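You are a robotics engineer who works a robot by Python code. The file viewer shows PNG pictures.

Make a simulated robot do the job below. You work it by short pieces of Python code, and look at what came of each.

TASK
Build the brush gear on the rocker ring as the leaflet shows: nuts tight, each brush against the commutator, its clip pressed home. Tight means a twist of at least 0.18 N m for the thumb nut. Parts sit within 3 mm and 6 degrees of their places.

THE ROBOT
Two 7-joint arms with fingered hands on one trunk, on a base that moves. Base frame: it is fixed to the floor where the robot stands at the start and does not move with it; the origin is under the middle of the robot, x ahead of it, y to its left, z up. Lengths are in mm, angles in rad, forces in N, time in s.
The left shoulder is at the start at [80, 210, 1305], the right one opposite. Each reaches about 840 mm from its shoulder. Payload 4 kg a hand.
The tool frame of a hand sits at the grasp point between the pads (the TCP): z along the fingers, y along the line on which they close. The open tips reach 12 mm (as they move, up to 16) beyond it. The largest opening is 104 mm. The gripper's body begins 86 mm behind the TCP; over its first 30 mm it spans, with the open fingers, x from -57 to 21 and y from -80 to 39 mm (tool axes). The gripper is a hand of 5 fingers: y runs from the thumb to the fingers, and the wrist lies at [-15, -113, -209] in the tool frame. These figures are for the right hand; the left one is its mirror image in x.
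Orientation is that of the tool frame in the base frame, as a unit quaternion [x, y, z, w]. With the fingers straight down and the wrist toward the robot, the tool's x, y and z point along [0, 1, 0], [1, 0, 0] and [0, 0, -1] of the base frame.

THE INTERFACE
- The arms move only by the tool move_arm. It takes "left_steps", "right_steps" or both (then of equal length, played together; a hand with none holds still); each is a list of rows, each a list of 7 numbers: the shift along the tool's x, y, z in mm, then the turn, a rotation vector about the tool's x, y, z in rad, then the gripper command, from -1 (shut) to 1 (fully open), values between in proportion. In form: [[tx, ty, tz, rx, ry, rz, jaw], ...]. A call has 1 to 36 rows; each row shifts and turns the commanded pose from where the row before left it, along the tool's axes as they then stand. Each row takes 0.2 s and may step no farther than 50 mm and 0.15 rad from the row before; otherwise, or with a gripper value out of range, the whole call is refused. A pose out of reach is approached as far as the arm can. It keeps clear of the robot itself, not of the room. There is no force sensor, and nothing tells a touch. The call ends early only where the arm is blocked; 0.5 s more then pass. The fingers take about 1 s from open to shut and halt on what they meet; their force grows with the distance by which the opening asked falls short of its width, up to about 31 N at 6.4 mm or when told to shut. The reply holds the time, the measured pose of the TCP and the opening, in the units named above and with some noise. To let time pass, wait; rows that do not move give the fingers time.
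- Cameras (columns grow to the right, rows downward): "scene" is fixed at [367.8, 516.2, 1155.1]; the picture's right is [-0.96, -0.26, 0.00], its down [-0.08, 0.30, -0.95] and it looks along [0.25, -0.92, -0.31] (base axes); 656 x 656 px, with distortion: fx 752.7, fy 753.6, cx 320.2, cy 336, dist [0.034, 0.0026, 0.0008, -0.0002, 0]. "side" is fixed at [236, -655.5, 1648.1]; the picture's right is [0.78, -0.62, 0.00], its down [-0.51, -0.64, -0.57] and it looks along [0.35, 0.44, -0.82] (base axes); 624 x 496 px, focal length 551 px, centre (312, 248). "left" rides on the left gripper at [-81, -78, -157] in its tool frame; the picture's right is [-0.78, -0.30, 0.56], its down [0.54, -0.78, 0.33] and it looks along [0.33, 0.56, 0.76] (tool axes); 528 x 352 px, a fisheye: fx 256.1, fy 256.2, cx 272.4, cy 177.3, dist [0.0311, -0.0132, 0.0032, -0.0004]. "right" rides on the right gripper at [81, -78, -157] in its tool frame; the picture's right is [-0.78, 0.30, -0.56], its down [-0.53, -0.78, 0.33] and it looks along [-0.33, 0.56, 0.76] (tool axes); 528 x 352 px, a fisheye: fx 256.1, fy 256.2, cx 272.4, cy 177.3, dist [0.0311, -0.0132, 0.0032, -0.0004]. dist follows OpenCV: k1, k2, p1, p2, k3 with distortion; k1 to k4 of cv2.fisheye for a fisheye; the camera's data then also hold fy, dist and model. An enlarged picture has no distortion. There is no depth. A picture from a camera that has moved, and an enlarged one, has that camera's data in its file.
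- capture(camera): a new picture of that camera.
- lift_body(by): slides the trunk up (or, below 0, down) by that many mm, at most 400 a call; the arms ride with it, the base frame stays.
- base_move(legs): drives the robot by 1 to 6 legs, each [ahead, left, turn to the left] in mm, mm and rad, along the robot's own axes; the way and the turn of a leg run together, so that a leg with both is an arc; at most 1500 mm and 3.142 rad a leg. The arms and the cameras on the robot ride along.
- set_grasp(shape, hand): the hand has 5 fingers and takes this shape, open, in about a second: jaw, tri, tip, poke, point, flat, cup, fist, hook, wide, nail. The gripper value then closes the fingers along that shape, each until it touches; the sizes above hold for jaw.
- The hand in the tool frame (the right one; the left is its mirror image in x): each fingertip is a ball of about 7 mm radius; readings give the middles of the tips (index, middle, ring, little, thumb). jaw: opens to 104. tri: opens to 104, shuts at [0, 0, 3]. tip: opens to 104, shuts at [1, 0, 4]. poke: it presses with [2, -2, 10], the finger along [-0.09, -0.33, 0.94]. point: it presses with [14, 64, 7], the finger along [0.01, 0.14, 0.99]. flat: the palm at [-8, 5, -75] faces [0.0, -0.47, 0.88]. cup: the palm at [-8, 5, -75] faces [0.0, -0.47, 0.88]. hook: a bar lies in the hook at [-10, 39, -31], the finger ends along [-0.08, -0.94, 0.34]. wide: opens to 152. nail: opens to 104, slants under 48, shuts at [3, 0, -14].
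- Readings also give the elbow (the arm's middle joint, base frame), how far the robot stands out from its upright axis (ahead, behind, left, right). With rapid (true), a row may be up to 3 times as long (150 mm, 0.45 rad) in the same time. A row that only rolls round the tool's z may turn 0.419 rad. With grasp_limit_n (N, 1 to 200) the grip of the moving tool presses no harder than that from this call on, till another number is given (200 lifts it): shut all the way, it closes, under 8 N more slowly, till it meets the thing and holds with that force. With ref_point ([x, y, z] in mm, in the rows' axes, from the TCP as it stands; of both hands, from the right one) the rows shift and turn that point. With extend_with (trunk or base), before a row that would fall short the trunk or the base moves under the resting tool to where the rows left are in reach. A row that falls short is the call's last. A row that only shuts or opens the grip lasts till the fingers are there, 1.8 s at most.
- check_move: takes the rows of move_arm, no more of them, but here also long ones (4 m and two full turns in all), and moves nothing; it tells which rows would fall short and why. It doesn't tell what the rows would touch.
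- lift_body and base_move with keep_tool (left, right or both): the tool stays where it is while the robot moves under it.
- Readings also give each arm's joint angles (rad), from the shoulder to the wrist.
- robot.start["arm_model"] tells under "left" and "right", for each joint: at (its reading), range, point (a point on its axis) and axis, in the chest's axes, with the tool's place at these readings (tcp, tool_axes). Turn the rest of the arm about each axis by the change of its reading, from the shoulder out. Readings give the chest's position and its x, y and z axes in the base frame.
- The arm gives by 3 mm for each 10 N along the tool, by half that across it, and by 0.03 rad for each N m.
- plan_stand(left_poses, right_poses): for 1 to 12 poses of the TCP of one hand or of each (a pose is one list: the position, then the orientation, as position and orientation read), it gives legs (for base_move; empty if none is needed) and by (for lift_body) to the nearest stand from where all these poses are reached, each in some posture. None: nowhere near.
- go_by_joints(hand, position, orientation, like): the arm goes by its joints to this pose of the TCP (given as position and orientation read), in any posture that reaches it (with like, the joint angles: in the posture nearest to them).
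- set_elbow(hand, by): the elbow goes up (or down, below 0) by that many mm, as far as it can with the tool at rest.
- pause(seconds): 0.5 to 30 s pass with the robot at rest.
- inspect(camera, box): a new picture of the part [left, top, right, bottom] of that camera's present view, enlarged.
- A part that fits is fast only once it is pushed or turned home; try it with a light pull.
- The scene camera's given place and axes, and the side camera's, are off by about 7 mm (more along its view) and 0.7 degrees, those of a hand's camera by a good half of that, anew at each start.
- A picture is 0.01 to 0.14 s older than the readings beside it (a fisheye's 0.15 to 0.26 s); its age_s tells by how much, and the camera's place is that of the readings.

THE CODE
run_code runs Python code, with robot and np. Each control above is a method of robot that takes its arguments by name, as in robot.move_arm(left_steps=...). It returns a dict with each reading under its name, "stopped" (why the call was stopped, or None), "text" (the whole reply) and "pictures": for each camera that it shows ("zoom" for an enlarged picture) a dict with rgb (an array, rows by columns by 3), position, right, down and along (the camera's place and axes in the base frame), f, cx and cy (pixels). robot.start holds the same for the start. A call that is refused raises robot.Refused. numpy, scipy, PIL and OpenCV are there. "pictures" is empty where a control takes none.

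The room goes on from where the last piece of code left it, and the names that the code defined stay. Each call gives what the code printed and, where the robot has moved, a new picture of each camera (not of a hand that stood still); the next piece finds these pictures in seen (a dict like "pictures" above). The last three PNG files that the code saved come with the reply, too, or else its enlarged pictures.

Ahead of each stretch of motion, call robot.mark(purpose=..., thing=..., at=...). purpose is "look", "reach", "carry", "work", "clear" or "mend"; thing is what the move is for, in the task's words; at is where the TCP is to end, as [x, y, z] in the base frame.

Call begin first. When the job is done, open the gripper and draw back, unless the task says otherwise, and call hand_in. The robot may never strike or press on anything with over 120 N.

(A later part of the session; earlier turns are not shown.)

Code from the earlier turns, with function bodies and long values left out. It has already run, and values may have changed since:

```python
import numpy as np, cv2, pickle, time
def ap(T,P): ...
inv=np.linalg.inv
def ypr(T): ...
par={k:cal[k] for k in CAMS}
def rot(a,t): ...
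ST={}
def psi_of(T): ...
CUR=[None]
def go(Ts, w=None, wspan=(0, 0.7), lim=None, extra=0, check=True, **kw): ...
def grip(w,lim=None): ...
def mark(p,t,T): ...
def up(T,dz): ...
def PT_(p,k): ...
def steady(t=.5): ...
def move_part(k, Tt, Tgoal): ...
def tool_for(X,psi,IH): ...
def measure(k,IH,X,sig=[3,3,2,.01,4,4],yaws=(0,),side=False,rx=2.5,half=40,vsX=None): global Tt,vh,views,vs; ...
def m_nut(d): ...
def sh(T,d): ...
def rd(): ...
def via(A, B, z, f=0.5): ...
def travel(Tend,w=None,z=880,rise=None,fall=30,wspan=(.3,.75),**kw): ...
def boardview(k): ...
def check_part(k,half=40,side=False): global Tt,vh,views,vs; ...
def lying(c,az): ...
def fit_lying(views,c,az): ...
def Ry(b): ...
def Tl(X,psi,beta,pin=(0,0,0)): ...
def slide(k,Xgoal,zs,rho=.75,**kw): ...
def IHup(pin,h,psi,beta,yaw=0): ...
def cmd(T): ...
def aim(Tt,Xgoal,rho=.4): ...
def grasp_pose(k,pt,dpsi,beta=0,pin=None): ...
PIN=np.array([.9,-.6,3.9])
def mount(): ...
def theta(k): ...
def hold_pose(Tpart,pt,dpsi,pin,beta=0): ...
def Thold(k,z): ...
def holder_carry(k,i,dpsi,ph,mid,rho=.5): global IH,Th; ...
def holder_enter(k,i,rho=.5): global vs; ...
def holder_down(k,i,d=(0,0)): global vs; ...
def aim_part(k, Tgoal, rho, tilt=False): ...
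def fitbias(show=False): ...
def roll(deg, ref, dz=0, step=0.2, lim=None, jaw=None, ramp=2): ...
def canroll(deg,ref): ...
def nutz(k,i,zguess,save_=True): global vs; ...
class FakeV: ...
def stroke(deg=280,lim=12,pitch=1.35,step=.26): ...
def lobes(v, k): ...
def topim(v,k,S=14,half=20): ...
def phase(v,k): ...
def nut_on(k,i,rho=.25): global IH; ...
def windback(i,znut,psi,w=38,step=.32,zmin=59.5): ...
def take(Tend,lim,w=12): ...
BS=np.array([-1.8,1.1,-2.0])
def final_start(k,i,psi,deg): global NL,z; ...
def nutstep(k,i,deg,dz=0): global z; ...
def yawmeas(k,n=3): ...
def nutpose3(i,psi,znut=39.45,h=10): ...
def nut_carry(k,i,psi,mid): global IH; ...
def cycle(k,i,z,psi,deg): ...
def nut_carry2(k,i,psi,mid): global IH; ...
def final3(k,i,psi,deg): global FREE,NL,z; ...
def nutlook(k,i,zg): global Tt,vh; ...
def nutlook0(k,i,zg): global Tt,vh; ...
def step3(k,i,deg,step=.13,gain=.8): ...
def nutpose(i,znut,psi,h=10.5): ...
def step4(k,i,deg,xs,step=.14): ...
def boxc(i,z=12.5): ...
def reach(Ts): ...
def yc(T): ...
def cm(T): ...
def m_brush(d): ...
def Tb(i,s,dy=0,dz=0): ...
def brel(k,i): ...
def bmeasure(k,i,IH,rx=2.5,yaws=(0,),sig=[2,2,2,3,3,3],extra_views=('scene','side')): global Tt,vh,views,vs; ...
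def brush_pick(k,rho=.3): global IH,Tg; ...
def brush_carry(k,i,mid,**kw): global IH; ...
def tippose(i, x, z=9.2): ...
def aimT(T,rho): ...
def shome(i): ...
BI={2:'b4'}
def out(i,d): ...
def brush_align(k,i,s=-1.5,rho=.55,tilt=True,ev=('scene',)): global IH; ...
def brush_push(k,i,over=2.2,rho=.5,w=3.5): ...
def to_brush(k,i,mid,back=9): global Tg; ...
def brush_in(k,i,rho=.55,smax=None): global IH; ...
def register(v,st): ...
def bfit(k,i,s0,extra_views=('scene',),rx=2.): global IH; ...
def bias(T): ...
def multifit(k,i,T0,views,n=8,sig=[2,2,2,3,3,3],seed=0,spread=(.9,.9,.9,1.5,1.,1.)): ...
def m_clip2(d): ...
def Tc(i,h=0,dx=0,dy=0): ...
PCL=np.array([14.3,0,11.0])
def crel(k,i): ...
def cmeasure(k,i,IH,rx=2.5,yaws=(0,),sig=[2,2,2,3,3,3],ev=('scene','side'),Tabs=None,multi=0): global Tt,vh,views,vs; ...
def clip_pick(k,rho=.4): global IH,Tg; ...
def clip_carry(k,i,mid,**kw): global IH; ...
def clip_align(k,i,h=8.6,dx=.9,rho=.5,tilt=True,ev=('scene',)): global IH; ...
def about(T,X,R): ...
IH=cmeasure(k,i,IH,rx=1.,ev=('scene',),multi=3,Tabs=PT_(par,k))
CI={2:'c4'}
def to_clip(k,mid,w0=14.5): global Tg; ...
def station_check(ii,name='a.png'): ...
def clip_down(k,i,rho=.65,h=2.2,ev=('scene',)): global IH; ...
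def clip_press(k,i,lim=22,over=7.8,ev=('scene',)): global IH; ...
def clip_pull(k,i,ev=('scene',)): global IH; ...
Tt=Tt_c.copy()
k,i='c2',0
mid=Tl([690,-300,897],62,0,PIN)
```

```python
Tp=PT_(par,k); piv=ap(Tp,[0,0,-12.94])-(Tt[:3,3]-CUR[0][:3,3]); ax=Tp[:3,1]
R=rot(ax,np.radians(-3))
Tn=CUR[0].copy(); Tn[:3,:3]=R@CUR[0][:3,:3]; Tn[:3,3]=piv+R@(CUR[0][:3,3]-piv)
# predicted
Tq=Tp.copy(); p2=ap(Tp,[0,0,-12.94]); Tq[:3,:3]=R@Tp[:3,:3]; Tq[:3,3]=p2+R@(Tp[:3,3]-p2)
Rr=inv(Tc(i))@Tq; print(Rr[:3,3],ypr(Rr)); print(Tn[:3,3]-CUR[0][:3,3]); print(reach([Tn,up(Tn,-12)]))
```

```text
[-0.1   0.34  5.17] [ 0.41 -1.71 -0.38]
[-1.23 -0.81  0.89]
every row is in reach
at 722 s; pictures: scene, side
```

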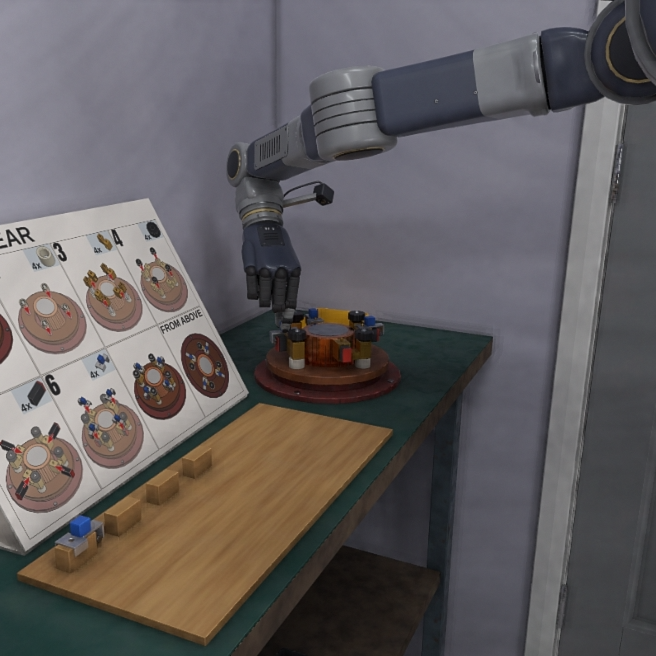

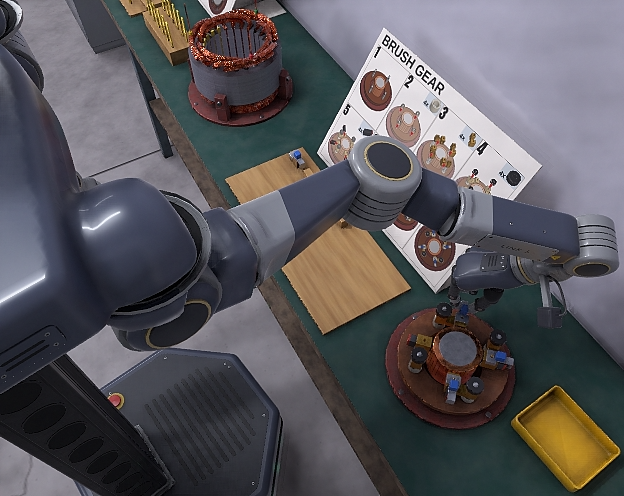

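```python
grip(0,22)
go([up(Tn,.3)],vmax=1.,acc=.8,v_start=.5,v_end=.5); steady(); rd()
IH=cmeasure(k,i,IH,rx=1.5,ev=('scene','side'),multi=3); print(ST['right_fingertips'],'give z %.1f'%(Tt[2,3]-CUR[0][2,3]-BS[2]))
```

```text
t 722.3 pos [ 696.9 -478.8  850.9] psi 122.27 lean [-0.13  0.44] w 4.8 q [ 0.07  1.34  1.72  0.65 -1.37 -1.93 -2.87] elb [570.0, -359.8, 1139.0]
tips [[1.4, 8.5, 4.0], [-8.6, -2.1, -58.4], [-24.3, -3.3, -65.0], [-37.0, -6.1, -70.1], [0.5, -11.6, 3.2]]
t 723.4 pos [ 695.7 -480.6  849.2] psi 122.08 lean [2.36 2.58] w 4.0 q [ 0.07  1.34  1.73  0.7  -1.35 -1.93 -2.94] elb [570.4, -359.0, 1141.3]
t 723.9 pos [ 695.5 -480.2  848.8] psi 122.07 lean [2.39 2.47] w 4.2 q [ 0.07  1.34  1.73  0.7  -1.35 -1.93 -2.94] elb [569.8, -359.3, 1139.7]
   read-cmd [-3.5  -2.3  -7.65] [ 0.26  0.19 -1.69]
registered 898
coarse c2 [ 0.5  0.5 -1. ] 0
ri/s1:18,0.23 ri/s2:33,0.15 ri/s4:15,0.11 ri/n1:67,0.13 ri/n2:81,0.13 ri/n3:80,0.14 ri/n4:77,0.13 ri/h1:51,0.08 ri/h2:47,0.09 ri/h3:46,0.08 ri/h4:68,0.09 ri/b1:21,0.15 ri/b2:7,0.18 ri/b3:24,0.12 ri/b4:34,0.09 ri/c3:126,0.10 ri/c4:119,0.08 ri/r:283,0.08 ri/s3:35,0.20 ri/c2:73,0.12 sc/c2:38,0.14 si/c2:89,0.06
v151 [ 0.07  0.62  0.82 -1.11  0.48 -1.62] +- [0.02 0.02 0.04 0.4  0.46 0.18]
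c2 [ 682.42 -489.24  832.69   32.4    -0.58   -2.32] +- [0.04 0.03 0.07 0.14 0.24 0.2 ]
tool [ 695.12 -479.87  849.54] psi 122.04 lean [2.33 2.49]  cmd [ 699.   -477.9   856.45] psi 123.76  diff [-3.88 -1.97 -6.92]
167 [ 682.43 -489.2   832.74   31.71   -1.01   -4.15] [56. 37. 74.]
142 [ 682.57 -489.15  832.4    31.61   -0.28   -1.64] [51. 23. 68.]
142 [ 683.16 -488.93  832.97   33.53   -0.05   -3.97] [49. 30. 63.]
in hand [16.64 -1.43 15.85] [-179.77    0.85  178.09]
hole: x -0.47 y 0.21 h 2.02 | yaw -1.52 pitch -4.30 roll -1.09 | roller x 0.41 y -0.74
[[1.4, 8.5, 4.0], [-8.6, -2.1, -58.4], [-24.3, -3.3, -65.0], [-37.0, -6.1, -70.1], [1.2, -11.3, 2.6]] give z -0.2
at 724 s; pictures: scene, right, side, a.png
```

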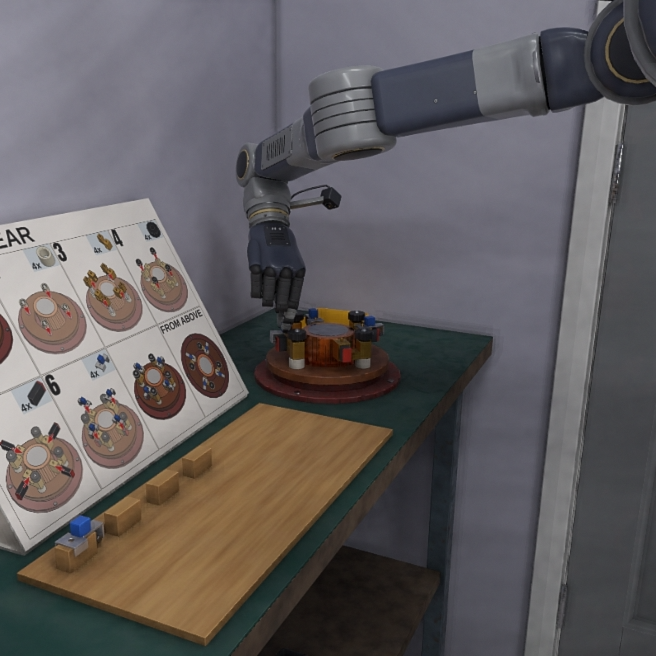

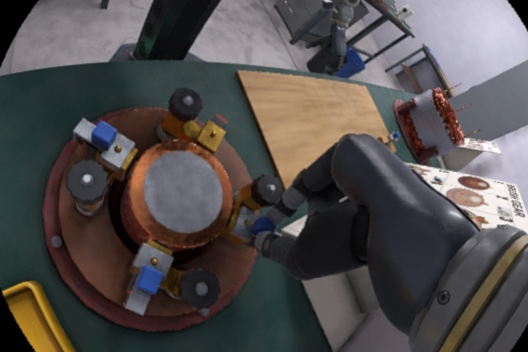

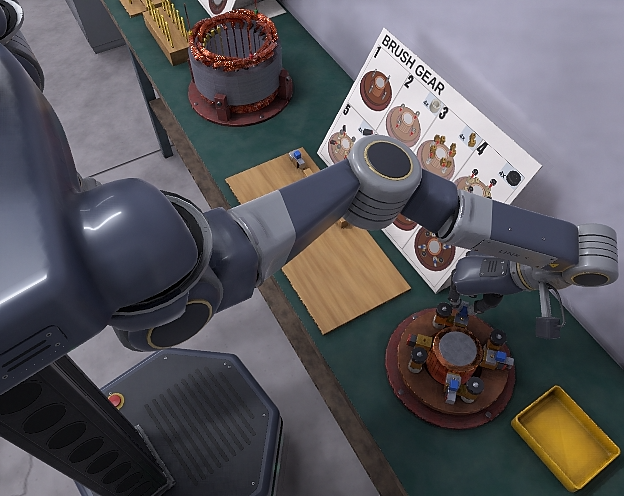

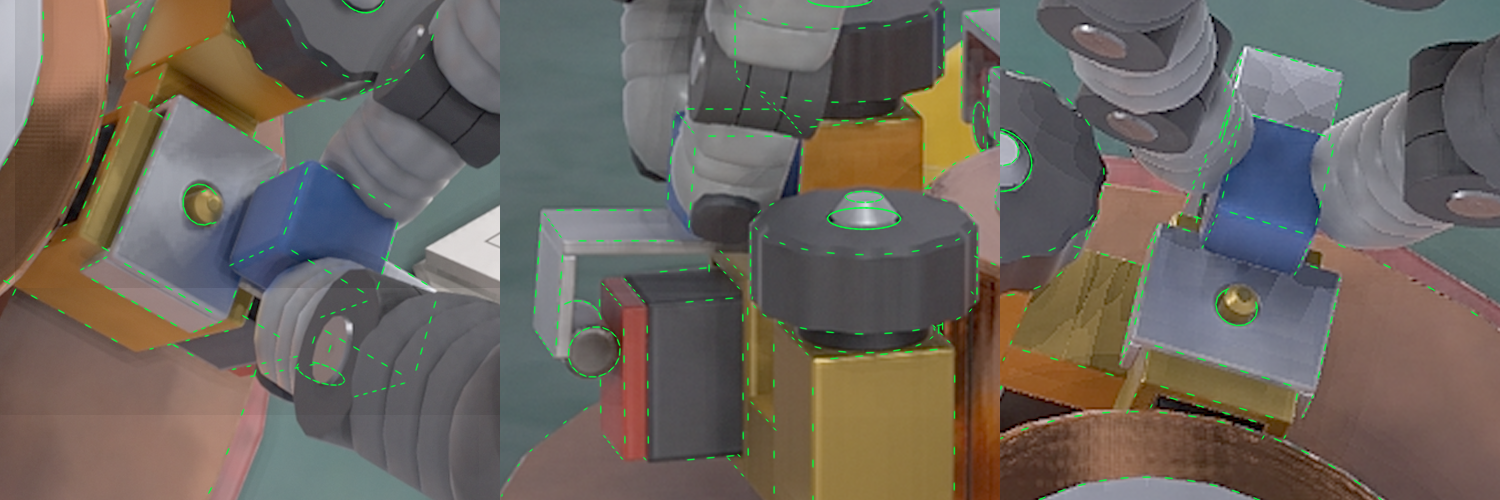

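```python
Tp=PT_(par,k); piv=Tp[:3,3]-(Tt[:3,3]-CUR[0][:3,3])
T1=about(CUR[0],piv,rot(Tp[:3,1],np.radians(3))); T1=sh(T1,-.4*Tc(i)[:3,0])
mark('work','clip',Tc(i,.6)@inv(IH))
go([up(T1,-3.5),up(T1,-9.0)],vmax=2,acc=1.,blend=.5,v_start=.8,v_end=.8); steady(); rd()
IH=cmeasure(k,i,IH,rx=1.5,ev=('scene','side'),multi=3,Tabs=Tc(i,.8)); print(ST['right_fingertips'],'give z %.1f'%(Tt[2,3]-CUR[0][2,3]-BS[2]))
```

```text
t 725.3 pos [ 694.4 -480.   846.3] psi 122.16 lean [-0.07  1.05] w 4.8 q [ 0.09  1.32  1.72  0.63 -1.36 -1.93 -2.87] elb [571.5, -360.8, 1135.6]
t 725.8 pos [ 694.5 -480.   846.2] psi 122.16 lean [-0.07  1.05] w 5.2 q [ 0.09  1.32  1.72  0.63 -1.36 -1.93 -2.87] elb [571.5, -360.8, 1135.6]
   read-cmd [-4.91 -2.32 -0.41] [ 0.34  0.04 -1.52]
registered 895
coarse c2 [0.5 0.  0. ] 0
ri/s1:18,0.28 ri/s2:30,0.16 ri/s4:16,0.12 ri/n1:67,0.13 ri/n2:79,0.14 ri/n3:85,0.13 ri/n4:76,0.15 ri/h1:53,0.13 ri/h2:47,0.09 ri/h3:48,0.06 ri/h4:68,0.09 ri/b1:21,0.16 ri/b2:10,0.27 ri/b3:23,0.07 ri/b4:37,0.07 ri/c3:126,0.10 ri/c4:117,0.09 ri/r:282,0.08 ri/s3:43,0.14 ri/c2:76,0.06 sc/c2:57,0.06 si/c2:95,0.09
v152 [ 1.88 -0.3   0.06  0.54 -1.86 -1.69] +- [0.02 0.02 0.05 0.4  0.46 0.18]
c2 [ 683.21 -489.09  831.36   32.98    0.91   -0.25] +- [0.03 0.03 0.06 0.12 0.21 0.13]
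tool [ 696.   -479.31  845.61] psi 122.19 lean [0.01 1.16]  cmd [ 699.41 -477.68  846.61] psi 123.68  diff [-3.41 -1.63 -1.  ]
179 [ 683.2  -489.08  831.35   32.97    0.9    -0.28] [60. 45. 74.]
174 [ 683.21 -489.09  831.37   32.98    1.06   -0.15] [60. 44. 70.]
145 [ 683.58 -488.98  831.73   34.31    1.56   -0.08] [46. 35. 63.]
in hand [16.19 -1.69 14.06] [179.22  -0.36 179.93]
hole: x 0.23 y -0.11 h 0.64 | yaw -0.30 pitch -0.43 roll 0.81 | roller x 0.33 y -0.06
[[1.1, 7.9, 3.5], [-8.6, -2.1, -58.4], [-24.3, -3.3, -65.0], [-37.0, -6.1, -70.1], [-0.6, -12.6, 3.0]] give z 5.7
at 726 s; pictures: scene, right, side, a.png
```

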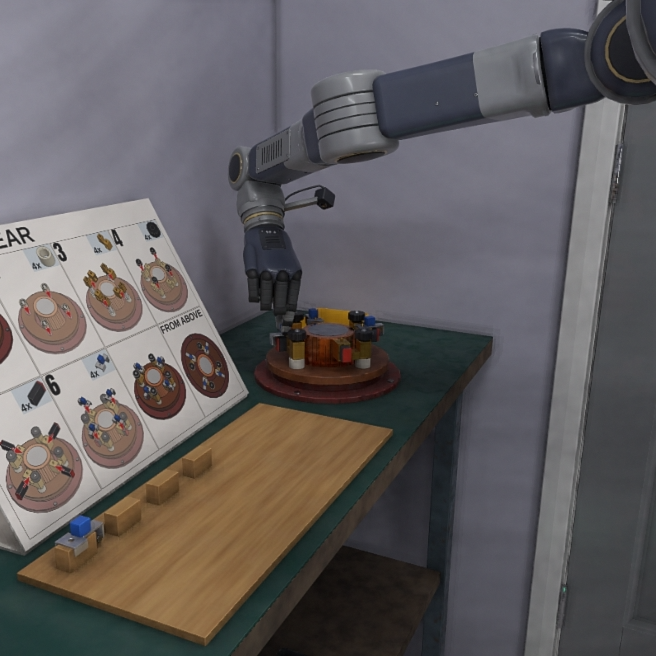

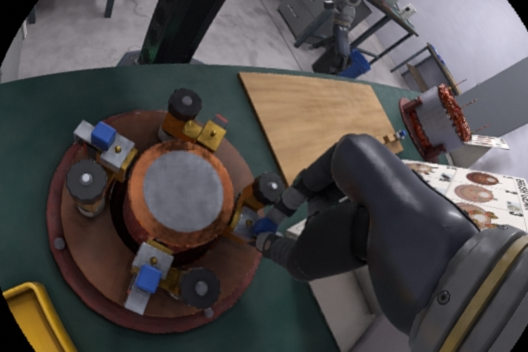

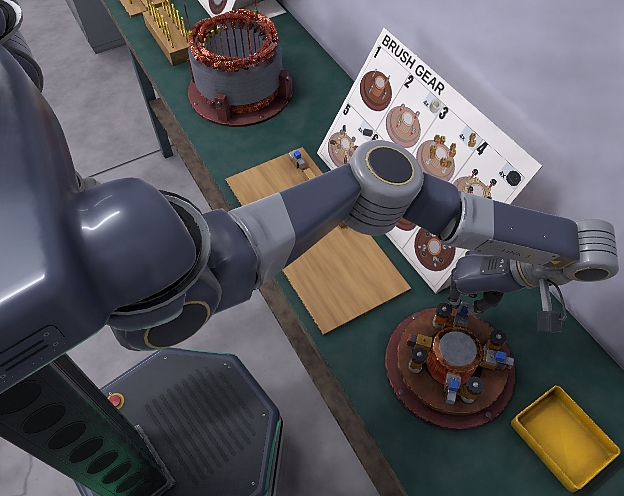

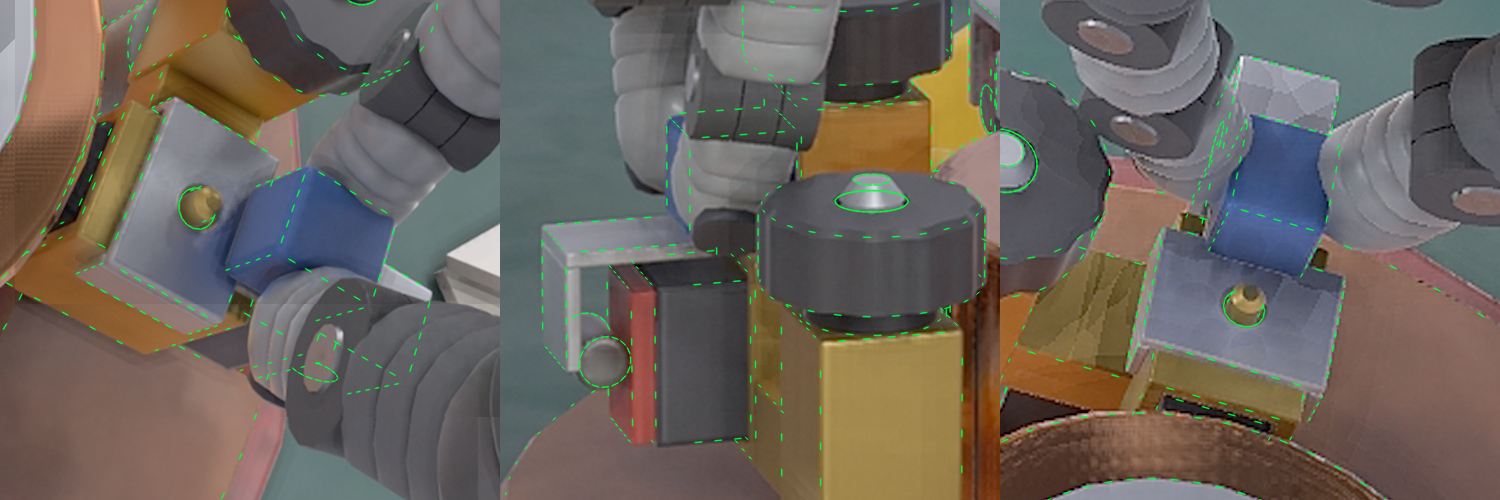

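```python
clip_pull(k,i,ev=('scene','side'))
```

```text
t 726.7 pos [ 695.5 -480.6  845.5] psi 122.05 lean [-0.21  1.13] w 4.5 q [ 0.08  1.33  1.71  0.65 -1.36 -1.93 -2.88] elb [571.1, -357.2, 1138.0]
t 727.2 pos [ 695.5 -480.6  845.5] psi 122.05 lean [-0.21  1.13] w 4.5 q [ 0.08  1.33  1.71  0.65 -1.36 -1.93 -2.88] elb [567.7, -362.1, 1137.1]
   read-cmd [ -3.91  -2.92 -10.51] [ 0.42  0.19 -1.63]
registered 907
coarse c2 [0. 0. 0.] 0
ri/s1:17,0.30 ri/s2:30,0.12 ri/s4:16,0.08 ri/n1:68,0.13 ri/n2:77,0.14 ri/n3:85,0.15 ri/n4:75,0.17 ri/h1:56,0.12 ri/h2:46,0.11 ri/h3:49,0.06 ri/h4:68,0.08 ri/b1:20,0.18 ri/b2:11,0.27 ri/b3:23,0.06 ri/b4:36,0.10 ri/c3:126,0.10 ri/c4:121,0.08 ri/r:285,0.08 ri/s3:44,0.15 ri/c2:71,0.06 sc/c2:54,0.08 si/c2:92,0.07
v153 [ 0.92 -0.78 -0.66 -0.05 -0.19 -1.39] +- [0.02 0.02 0.04 0.41 0.46 0.18]
c2 [ 683.14 -489.07  831.48   32.96    0.6    -0.35] +- [0.03 0.03 0.06 0.12 0.21 0.14]
tool [ 695.95 -479.3   847.1 ] psi 122.14 lean [-0.2   1.21]  cmd [ 699.41 -477.68  856.01] psi 123.68  diff [-3.46 -1.62 -8.91]
169 [ 683.13 -489.06  831.47   32.96    0.49   -0.39] [54. 42. 73.]
167 [ 683.17 -489.09  831.51   33.06    0.78   -0.23] [56. 42. 69.]
156 [ 683.45 -488.99  831.84   34.4     0.98   -0.11] [45. 41. 70.]
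in hand [16.17 -1.75 15.47] [179.18  -0.1  179.37]
hole: x 0.20 y -0.05 h 0.75 | yaw -0.31 pitch -0.54 roll 0.41 | roller x 0.32 y -0.10
pull mm 2.2
at 727 s; pictures: scene, side, a.png
```

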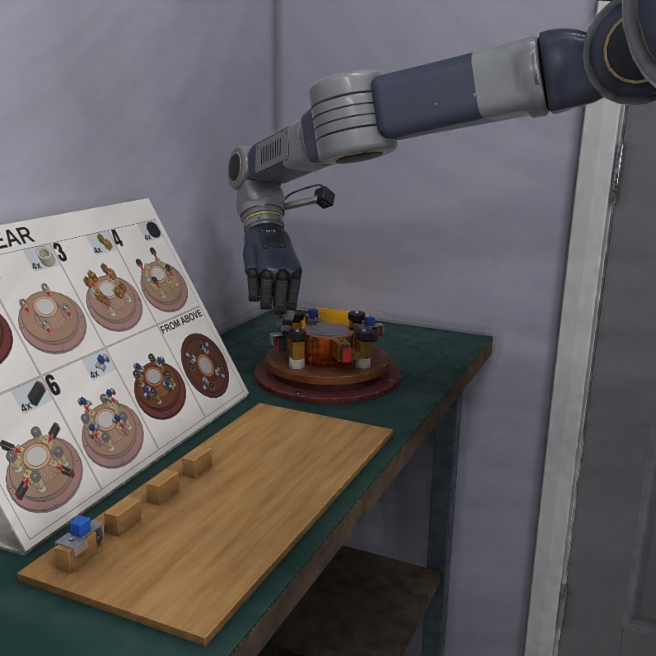

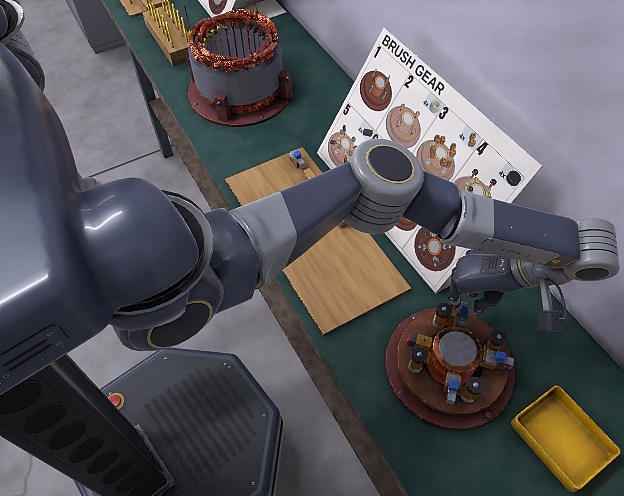

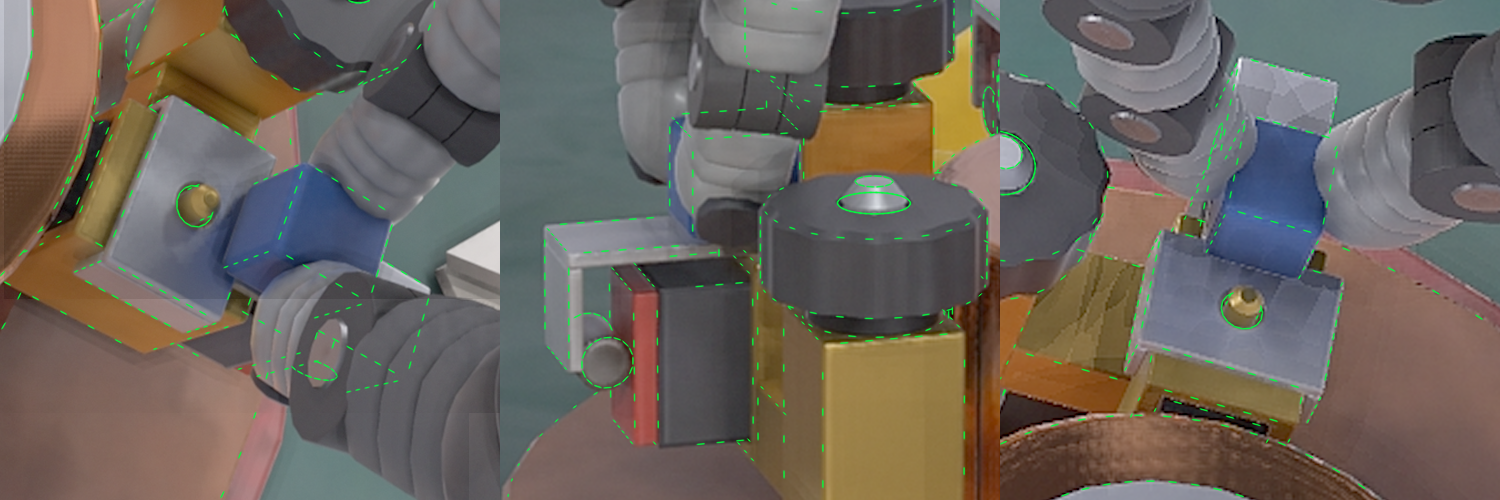

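```python
CI[i]=k
BS[:]=[-3.3,-1.7,-6.0]
Tg1=grasp_pose('c1',PCL,90)
print(reach([up(CUR[0],50),cm(mid),cm(up(Tg1,60)),cm(up(Tg1,22)),cm(Tg1)]))
to_clip('c1',[mid])
```

```text
right hand would fall short: row 5, 6, 7, 8 (row 5: the arm would meet the robot's body; short by 10.0 mm and 0.035 rad; another posture of the arm reaches the last pose; with extend_with the robot looks for a place from which the rows are in reach)
t 728.5 pos [ 695.3 -480.3  847.8] psi 122.16 lean [-0.18  1.02] w 15.9 q [ 0.08  1.33  1.71  0.65 -1.36 -1.94 -2.88] elb [567.6, -360.3, 1140.2]
tips [[0.3, 13.0, 3.8], [-8.2, -1.7, -57.9], [-24.8, -4.2, -64.2], [-36.9, -5.8, -69.2], [1.3, -16.2, 2.9]]
t 736.1 pos [721.9   0.7 828.8] psi -9.08 lean [-0.06  0.25] w 24.8 q [-1.2   0.9   0.86  0.95 -1.07 -1.13  0.79] elb [345.1, -142.0, 1008.3]
t 736.6 pos [721.9   0.5 828.7] psi -9.08 lean [-0.06  0.25] w 24.8 q [-1.2   0.9   0.86  0.95 -1.07 -1.13  0.79] elb [345.1, -142.0, 1008.3]
ri/s2:12,0.17 ri/s4:5,0.04 ri/n2:6,0.06 ri/n4:6,0.05 ri/h1:5,0.07 ri/h3:5,0.05 ri/b1:5,0.23 ri/c3:28,0.08 ri/r:24,0.11 ri/c1:107,0.05 sc/c1:130,0.06
v154 [ 0.09 -0.71  0.55  0.72 -5.18  0.2 ] +- [0.15 0.17 0.32 0.56 1.32 0.39]
c1 [722.1   18.11 790.14 -99.15] +- [0.1  0.14 0.1  0.1 ]
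tool [721.19   1.63 827.42] psi -9.04 lean [0.15 0.21]  cmd [711.47   5.75 833.04] psi -7.52  diff [ 9.72 -4.12 -5.62]
   read-cmd [10.43 -5.25 -4.34] [ 0.25  0.06 -1.57]
moved [ 0.11 -0.01  0.   -0.03]
at 737 s; pictures: scene, right, side, a.png
```

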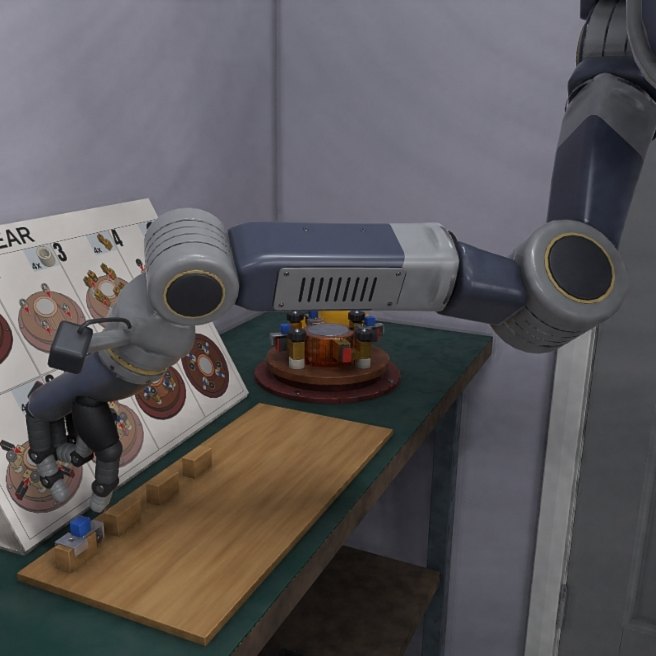

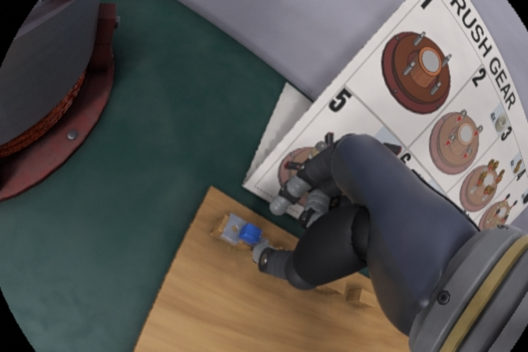

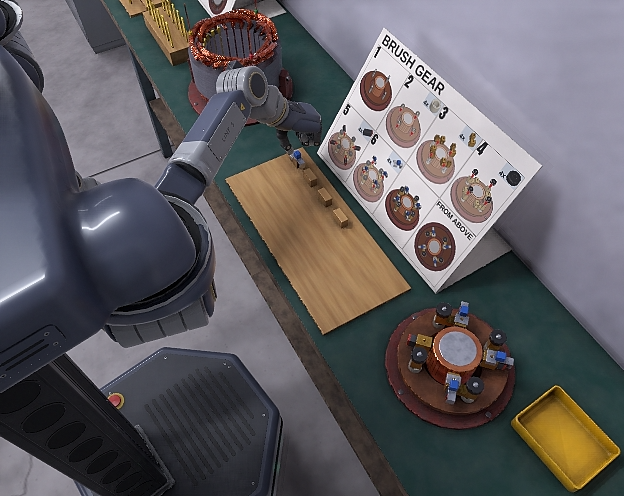

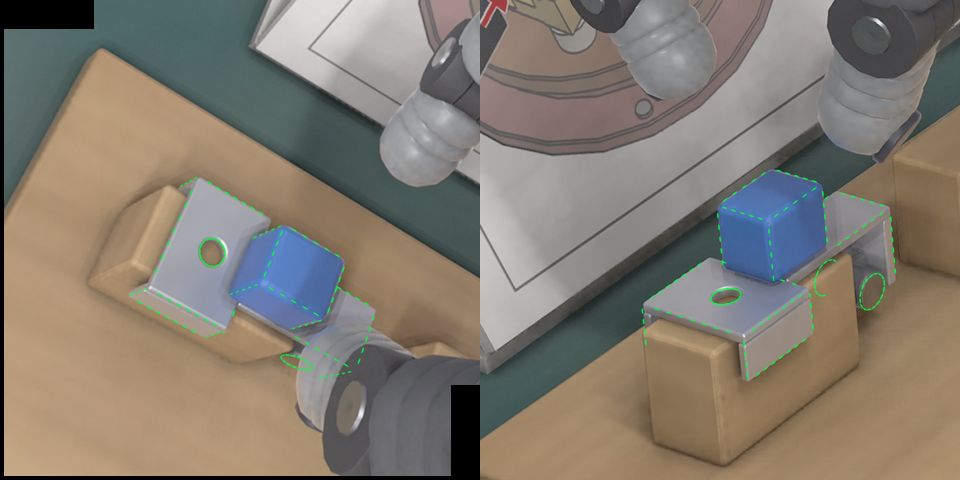

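```python
k,i='c1',1
Tg=grasp_pose(k,PCL,90); IH0=inv(Tg)@PT_(par,k)
Th=Tc(i,21,1.5)@inv(IH0); print(np.round(Th[:3,3],1),psi_of(Th))
mid=Tl([640,-230,897],-80,0,PIN)
print(reach([cm(Tg)]))
print(reach([cm(Tg),cm(up(Tg,80)),cm(mid),cm(up(Th,36)),cm(Th),cm(Tc(i,-8)@inv(IH0))]))
_Tt=Tt.copy(); station_check([0,3,2]); Tt=_Tt
```

```text
[ 598.1 -463.2  866.6] -145.7466323497791
every row is in reach
every row is in reach
station 0 holder yaw off -1.83 z 13.91 brush nose radius 40.09
nose: depth 25.71  y 0.75  z 0.33 | yaw -1.72 pitch 0.69 roll -0.12
hole: x -0.08 y -0.09 h 0.80 | yaw -0.82 pitch -0.30 roll -0.17 | roller x -0.02 y -0.51
   clip vs nominal [-1.13  0.06  0.66] [-2.66 -0.18 -0.06]
station 3 holder yaw off -2.00 z 13.79 brush nose radius 40.05
nose: depth 25.80  y 0.66  z 0.15 | yaw -0.79 pitch 0.56 roll -0.45
hole: x -0.02 y -0.07 h 0.82 | yaw 1.21 pitch -0.11 roll -0.17 | roller x -0.00 y 0.43
   clip vs nominal [-1.04  0.05  0.65] [-0.79 -0.08 -0.23]
station 2 holder yaw off -0.34 z 13.66 brush nose radius 41.17
nose: depth 25.66  y 1.43  z -0.52 | yaw -1.16 pitch 0.28 roll -2.18
hole: x -0.07 y 0.03 h 0.74 | yaw 1.02 pitch -0.17 roll 0.28 | roller x -0.03 y 0.55
   clip vs nominal [-0.08  0.12  0.53] [ 0.67 -0.09  0.07]
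at 737 s; pictures: scene, side, a.png
```

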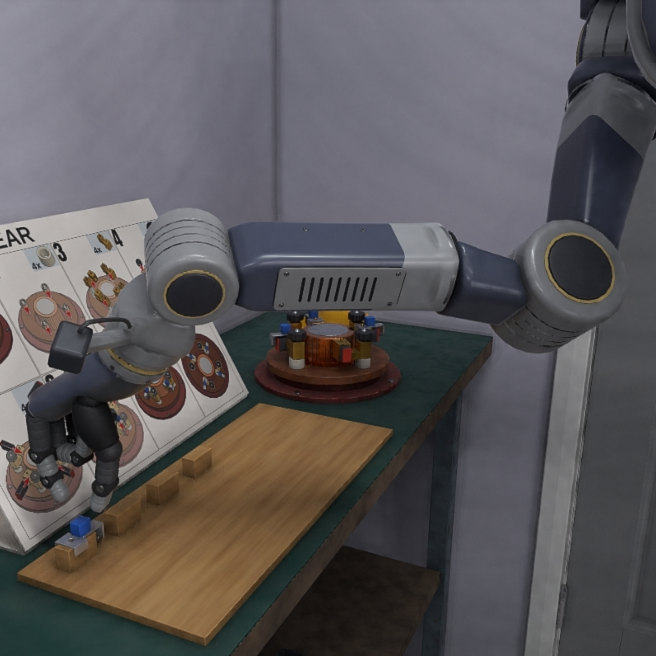

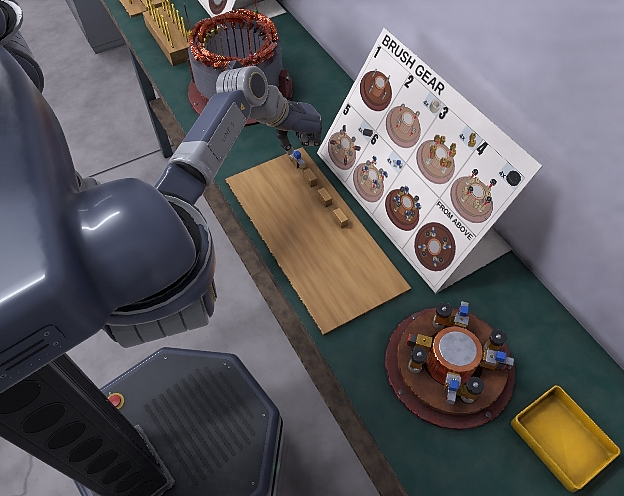

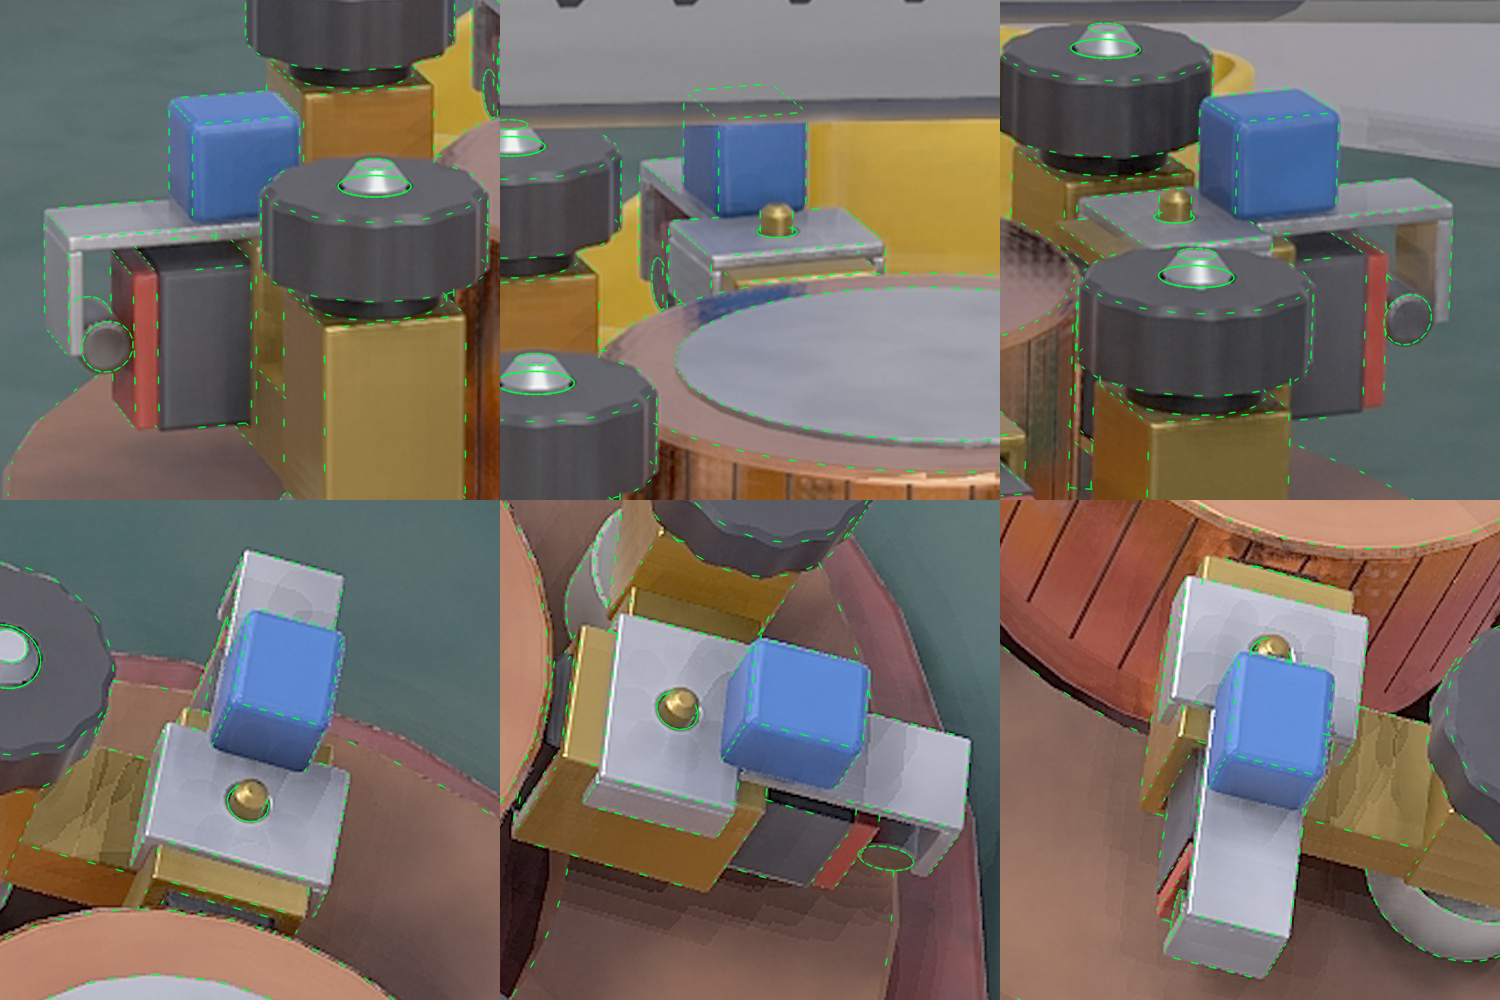

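```python
BS[:]=[-2.8,-2.2,-6.0]
clip_pick(k)
r_=reach([up(CUR[0],80),cm(mid),cm(up(Th,36)),cm(Th),cm(Tc(i,-8)@inv(IH))]); print(r_)
```

```text
t 737.7 pos [720.9   2.3 806.3] psi -9.08 lean [-0.06  0.25] w 23.3 q [-1.2   0.88  0.89  0.9  -1.1  -1.08  0.83] elb [344.9, -142.9, 1000.7]
   read-cmd [10.1  -4.19 -4.59] [ 0.25  0.06 -1.46]
knob in hand [ 1.48 -1.32  5.17]
t 738.8 pos [720.7   2.6 806.3] psi -9.08 lean [-0.06  0.25] w 8.0 q [-1.2   0.88  0.89  0.9  -1.09 -1.08  0.83] elb [344.9, -142.9, 1000.7]
tips [[1.0, 9.2, 4.7], [-8.5, -3.7, -49.4], [-25.8, -7.9, -57.7], [-36.0, -7.6, -63.6], [0.2, -12.8, 2.8]]
every row is in reach
at 739 s; pictures: scene, right, side
```

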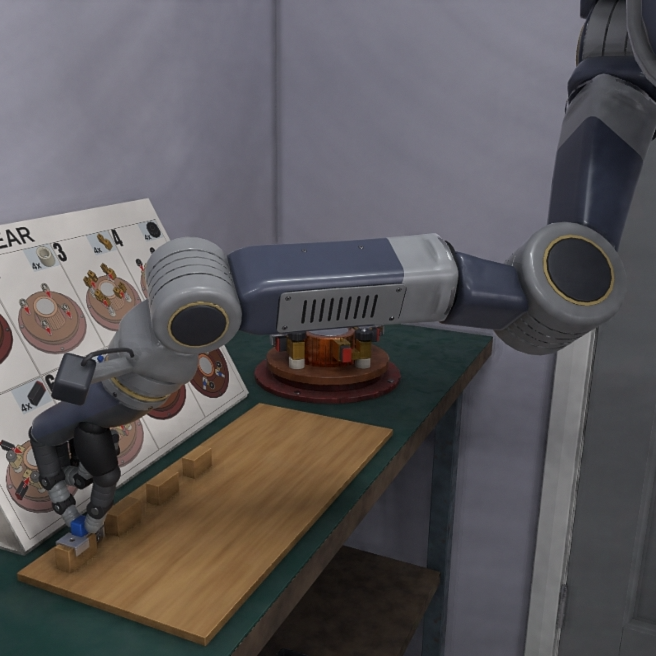

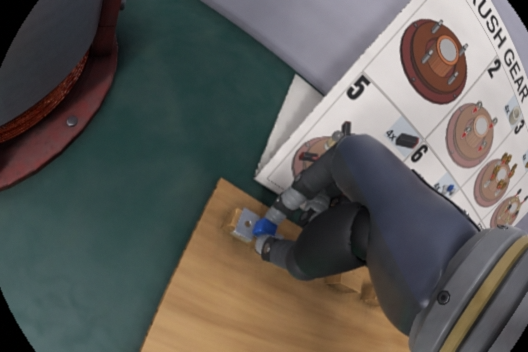

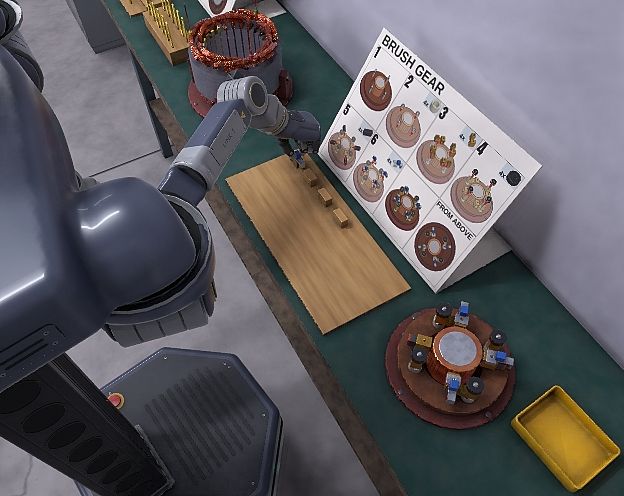

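```python
assert 'every row is in reach' in r_
BS[:]=[-3.3,-0.5,-6.3]
clip_carry(k,i,[mid])
print('true-cmd',Tt[:3,3]-CUR[0][:3,3], bias(CUR[0]))
```

```text
t 743.8 pos [ 597.2 -464.5  864.8] psi -145.95 lean [-0.2   0.36] w 7.5 q [-0.67  1.06  1.45  1.43 -1.68 -1.76  1.76] elb [469.4, -180.5, 1053.2]
t 744.3 pos [ 597.1 -464.2  865.2] psi -145.95 lean [-0.2   0.36] w 7.5 q [-0.67  1.06  1.45  1.43 -1.68 -1.76  1.76] elb [469.0, -179.6, 1059.6]
   read-cmd [-4.32 -0.02 -7.74] [ 0.26  0.09 -1.8 ]
registered 1037
coarse c1 [1.  0.5 0. ] 2
ri/s1:42,0.14 ri/s2:23,0.17 ri/s4:13,0.11 ri/n1:80,0.15 ri/n2:79,0.13 ri/n3:81,0.06 ri/n4:78,0.10 ri/h1:52,0.11 ri/h2:42,0.11 ri/h3:58,0.05 ri/h4:62,0.07 ri/b1:25,0.11 ri/b2:26,0.15 ri/b3:32,0.12 ri/b4:6,0.09 ri/c2:115,0.10 ri/c3:122,0.10 ri/c4:109,0.10 ri/r:284,0.10 ri/s3:32,0.07 ri/c1:80,0.06 sc/c1:87,0.08 si/c1:29,0.07
v155 [-0.7   1.12  0.22  0.87 -1.16  0.42] +- [0.02 0.02 0.04 0.46 0.43 0.17]
c1 [ 607.19 -475.48  850.25  126.06   -0.26   -1.07] +- [0.04 0.03 0.06 0.11 0.21 0.14]
tool [ 597.24 -463.77  865.67] psi -145.94 lean [-0.22  0.52]  cmd [ 601.42 -464.18  872.94] psi -144.15  diff [-4.19  0.41 -7.27]
in hand [15.42 -1.66 15.28] [178.     0.53 179.87]
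hole: x 1.40 y -0.08 h 19.55 | yaw 1.81 pitch -0.93 roll -0.29 | roller x 1.59 y 0.67
true-cmd [-4.19  0.41 -7.27] [-3.41  0.85 -6.3 ]
at 744 s; pictures: scene, right, side, a.png
```

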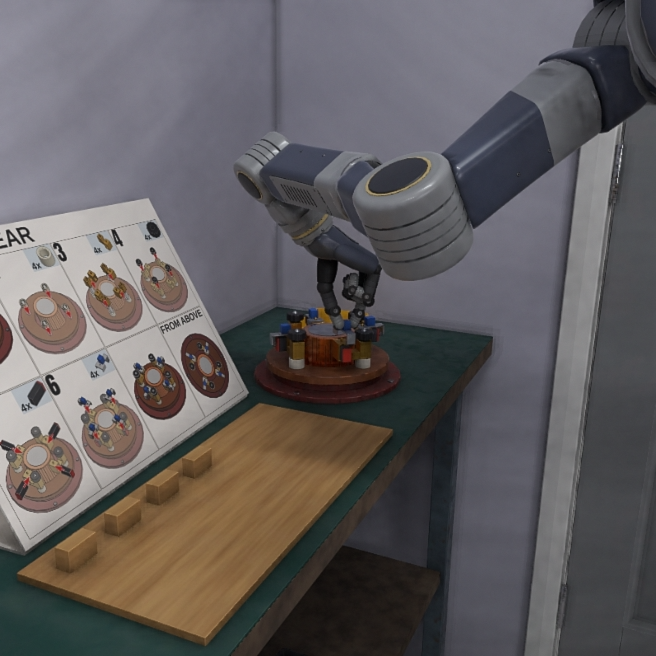

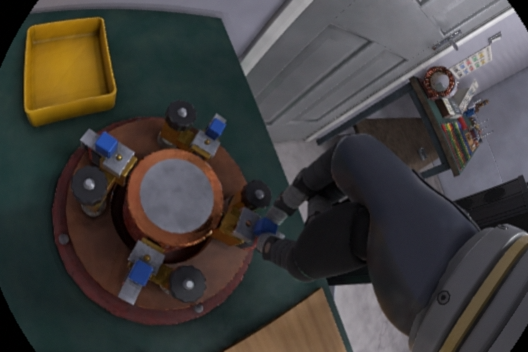

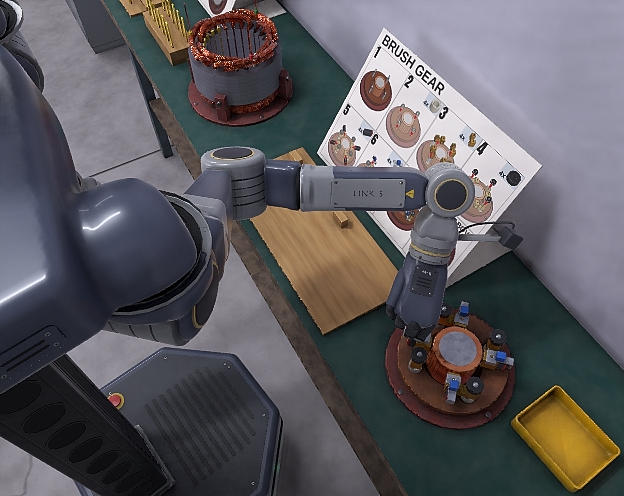

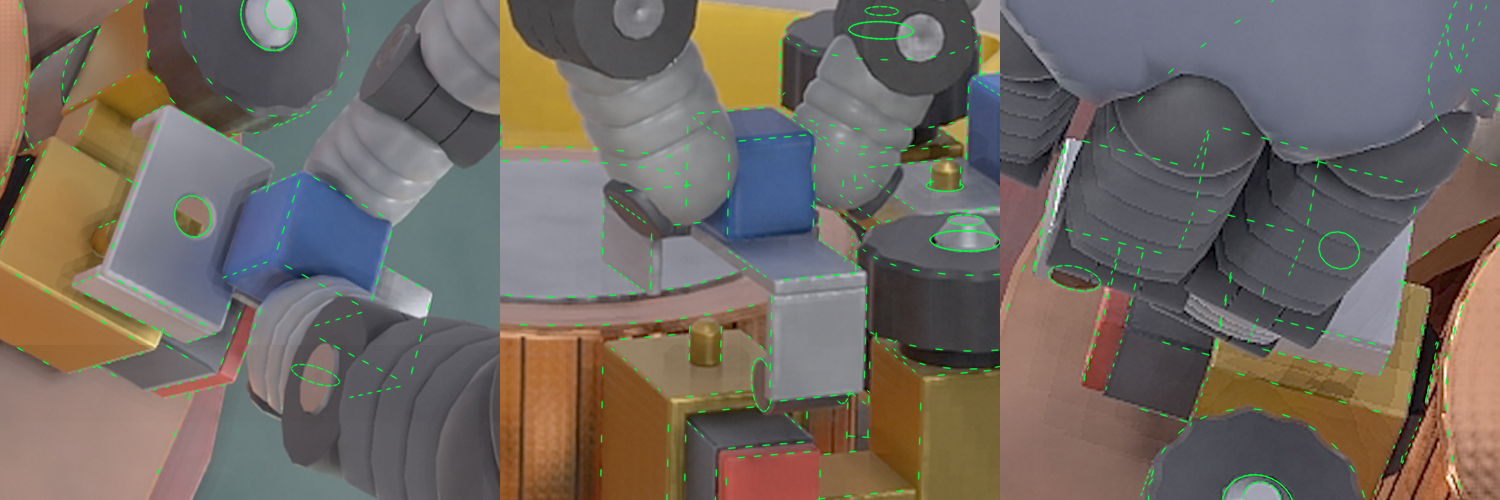

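```python
brel(BI[1],1)
BS[:]=[-3.6,-0.7,-6.8]
clip_align(k,i,dx=.5,tilt=False)
print('true-cmd',Tt[:3,3]-CUR[0][:3,3], bias(CUR[0]))
```

```text
nose: depth 26.10  y -0.07  z -0.20 | yaw -0.64 pitch 0.50 roll -0.38
hole: x 1.40 y -0.08 h 19.55 | yaw 1.81 pitch -0.93 roll -0.29 | roller x 1.59 y 0.67
t 745.2 pos [ 597.9 -465.8  855.1] psi -147.90 lean [-0.5   0.28] w 7.7 q [-0.65  1.04  1.46  1.4  -1.66 -1.75  1.8 ] elb [468.7, -183.5, 1053.5]
t 745.7 pos [ 598.  -465.8  855.3] psi -147.64 lean [-0.45  0.38] w 7.7 q [-0.65  1.05  1.46  1.4  -1.66 -1.75  1.8 ] elb [468.7, -183.5, 1053.5]
registered 1014
coarse c1 [ 0.  -0.5  0.5] -1.5
ri/s1:41,0.14 ri/s2:18,0.12 ri/s4:15,0.22 ri/n1:80,0.15 ri/n2:78,0.13 ri/n3:81,0.07 ri/n4:73,0.13 ri/h1:45,0.10 ri/h2:41,0.08 ri/h3:57,0.06 ri/h4:57,0.07 ri/b1:16,0.08 ri/b2:26,0.18 ri/b3:33,0.14 ri/b4:8,0.06 ri/c2:114,0.10 ri/c3:124,0.09 ri/c4:111,0.09 ri/r:288,0.09 ri/s3:30,0.06 ri/c1:82,0.05 sc/c1:86,0.06
v156 [-1.02  0.29 -0.92  1.64  0.97 -0.3 ] +- [0.02 0.02 0.04 0.46 0.43 0.17]
c1 [ 606.77 -477.26  840.15  122.52   -0.04   -1.12] +- [0.06 0.04 0.08 0.15 0.23 0.21]
tool [ 597.44 -464.69  855.55] psi -147.71 lean [-0.32  0.41]  cmd [ 601.98 -464.8   861.75] psi -145.95  diff [-4.54  0.11 -6.21]
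in hand [15.75 -1.18 15.25] [179.76   0.6  179.91]
hole: x 0.13 y 1.27 h 9.45 | yaw -1.73 pitch -0.98 roll -0.08 | roller x 0.34 y 0.47
hole: x 0.13 y 1.27 h 9.45 | yaw -1.73 pitch -0.98 roll -0.08 | roller x 0.34 y 0.47
true-cmd [-4.54  0.11 -6.21] [-3.72  0.64 -6.8 ]
at 746 s; pictures: scene, right, side, a.png
```

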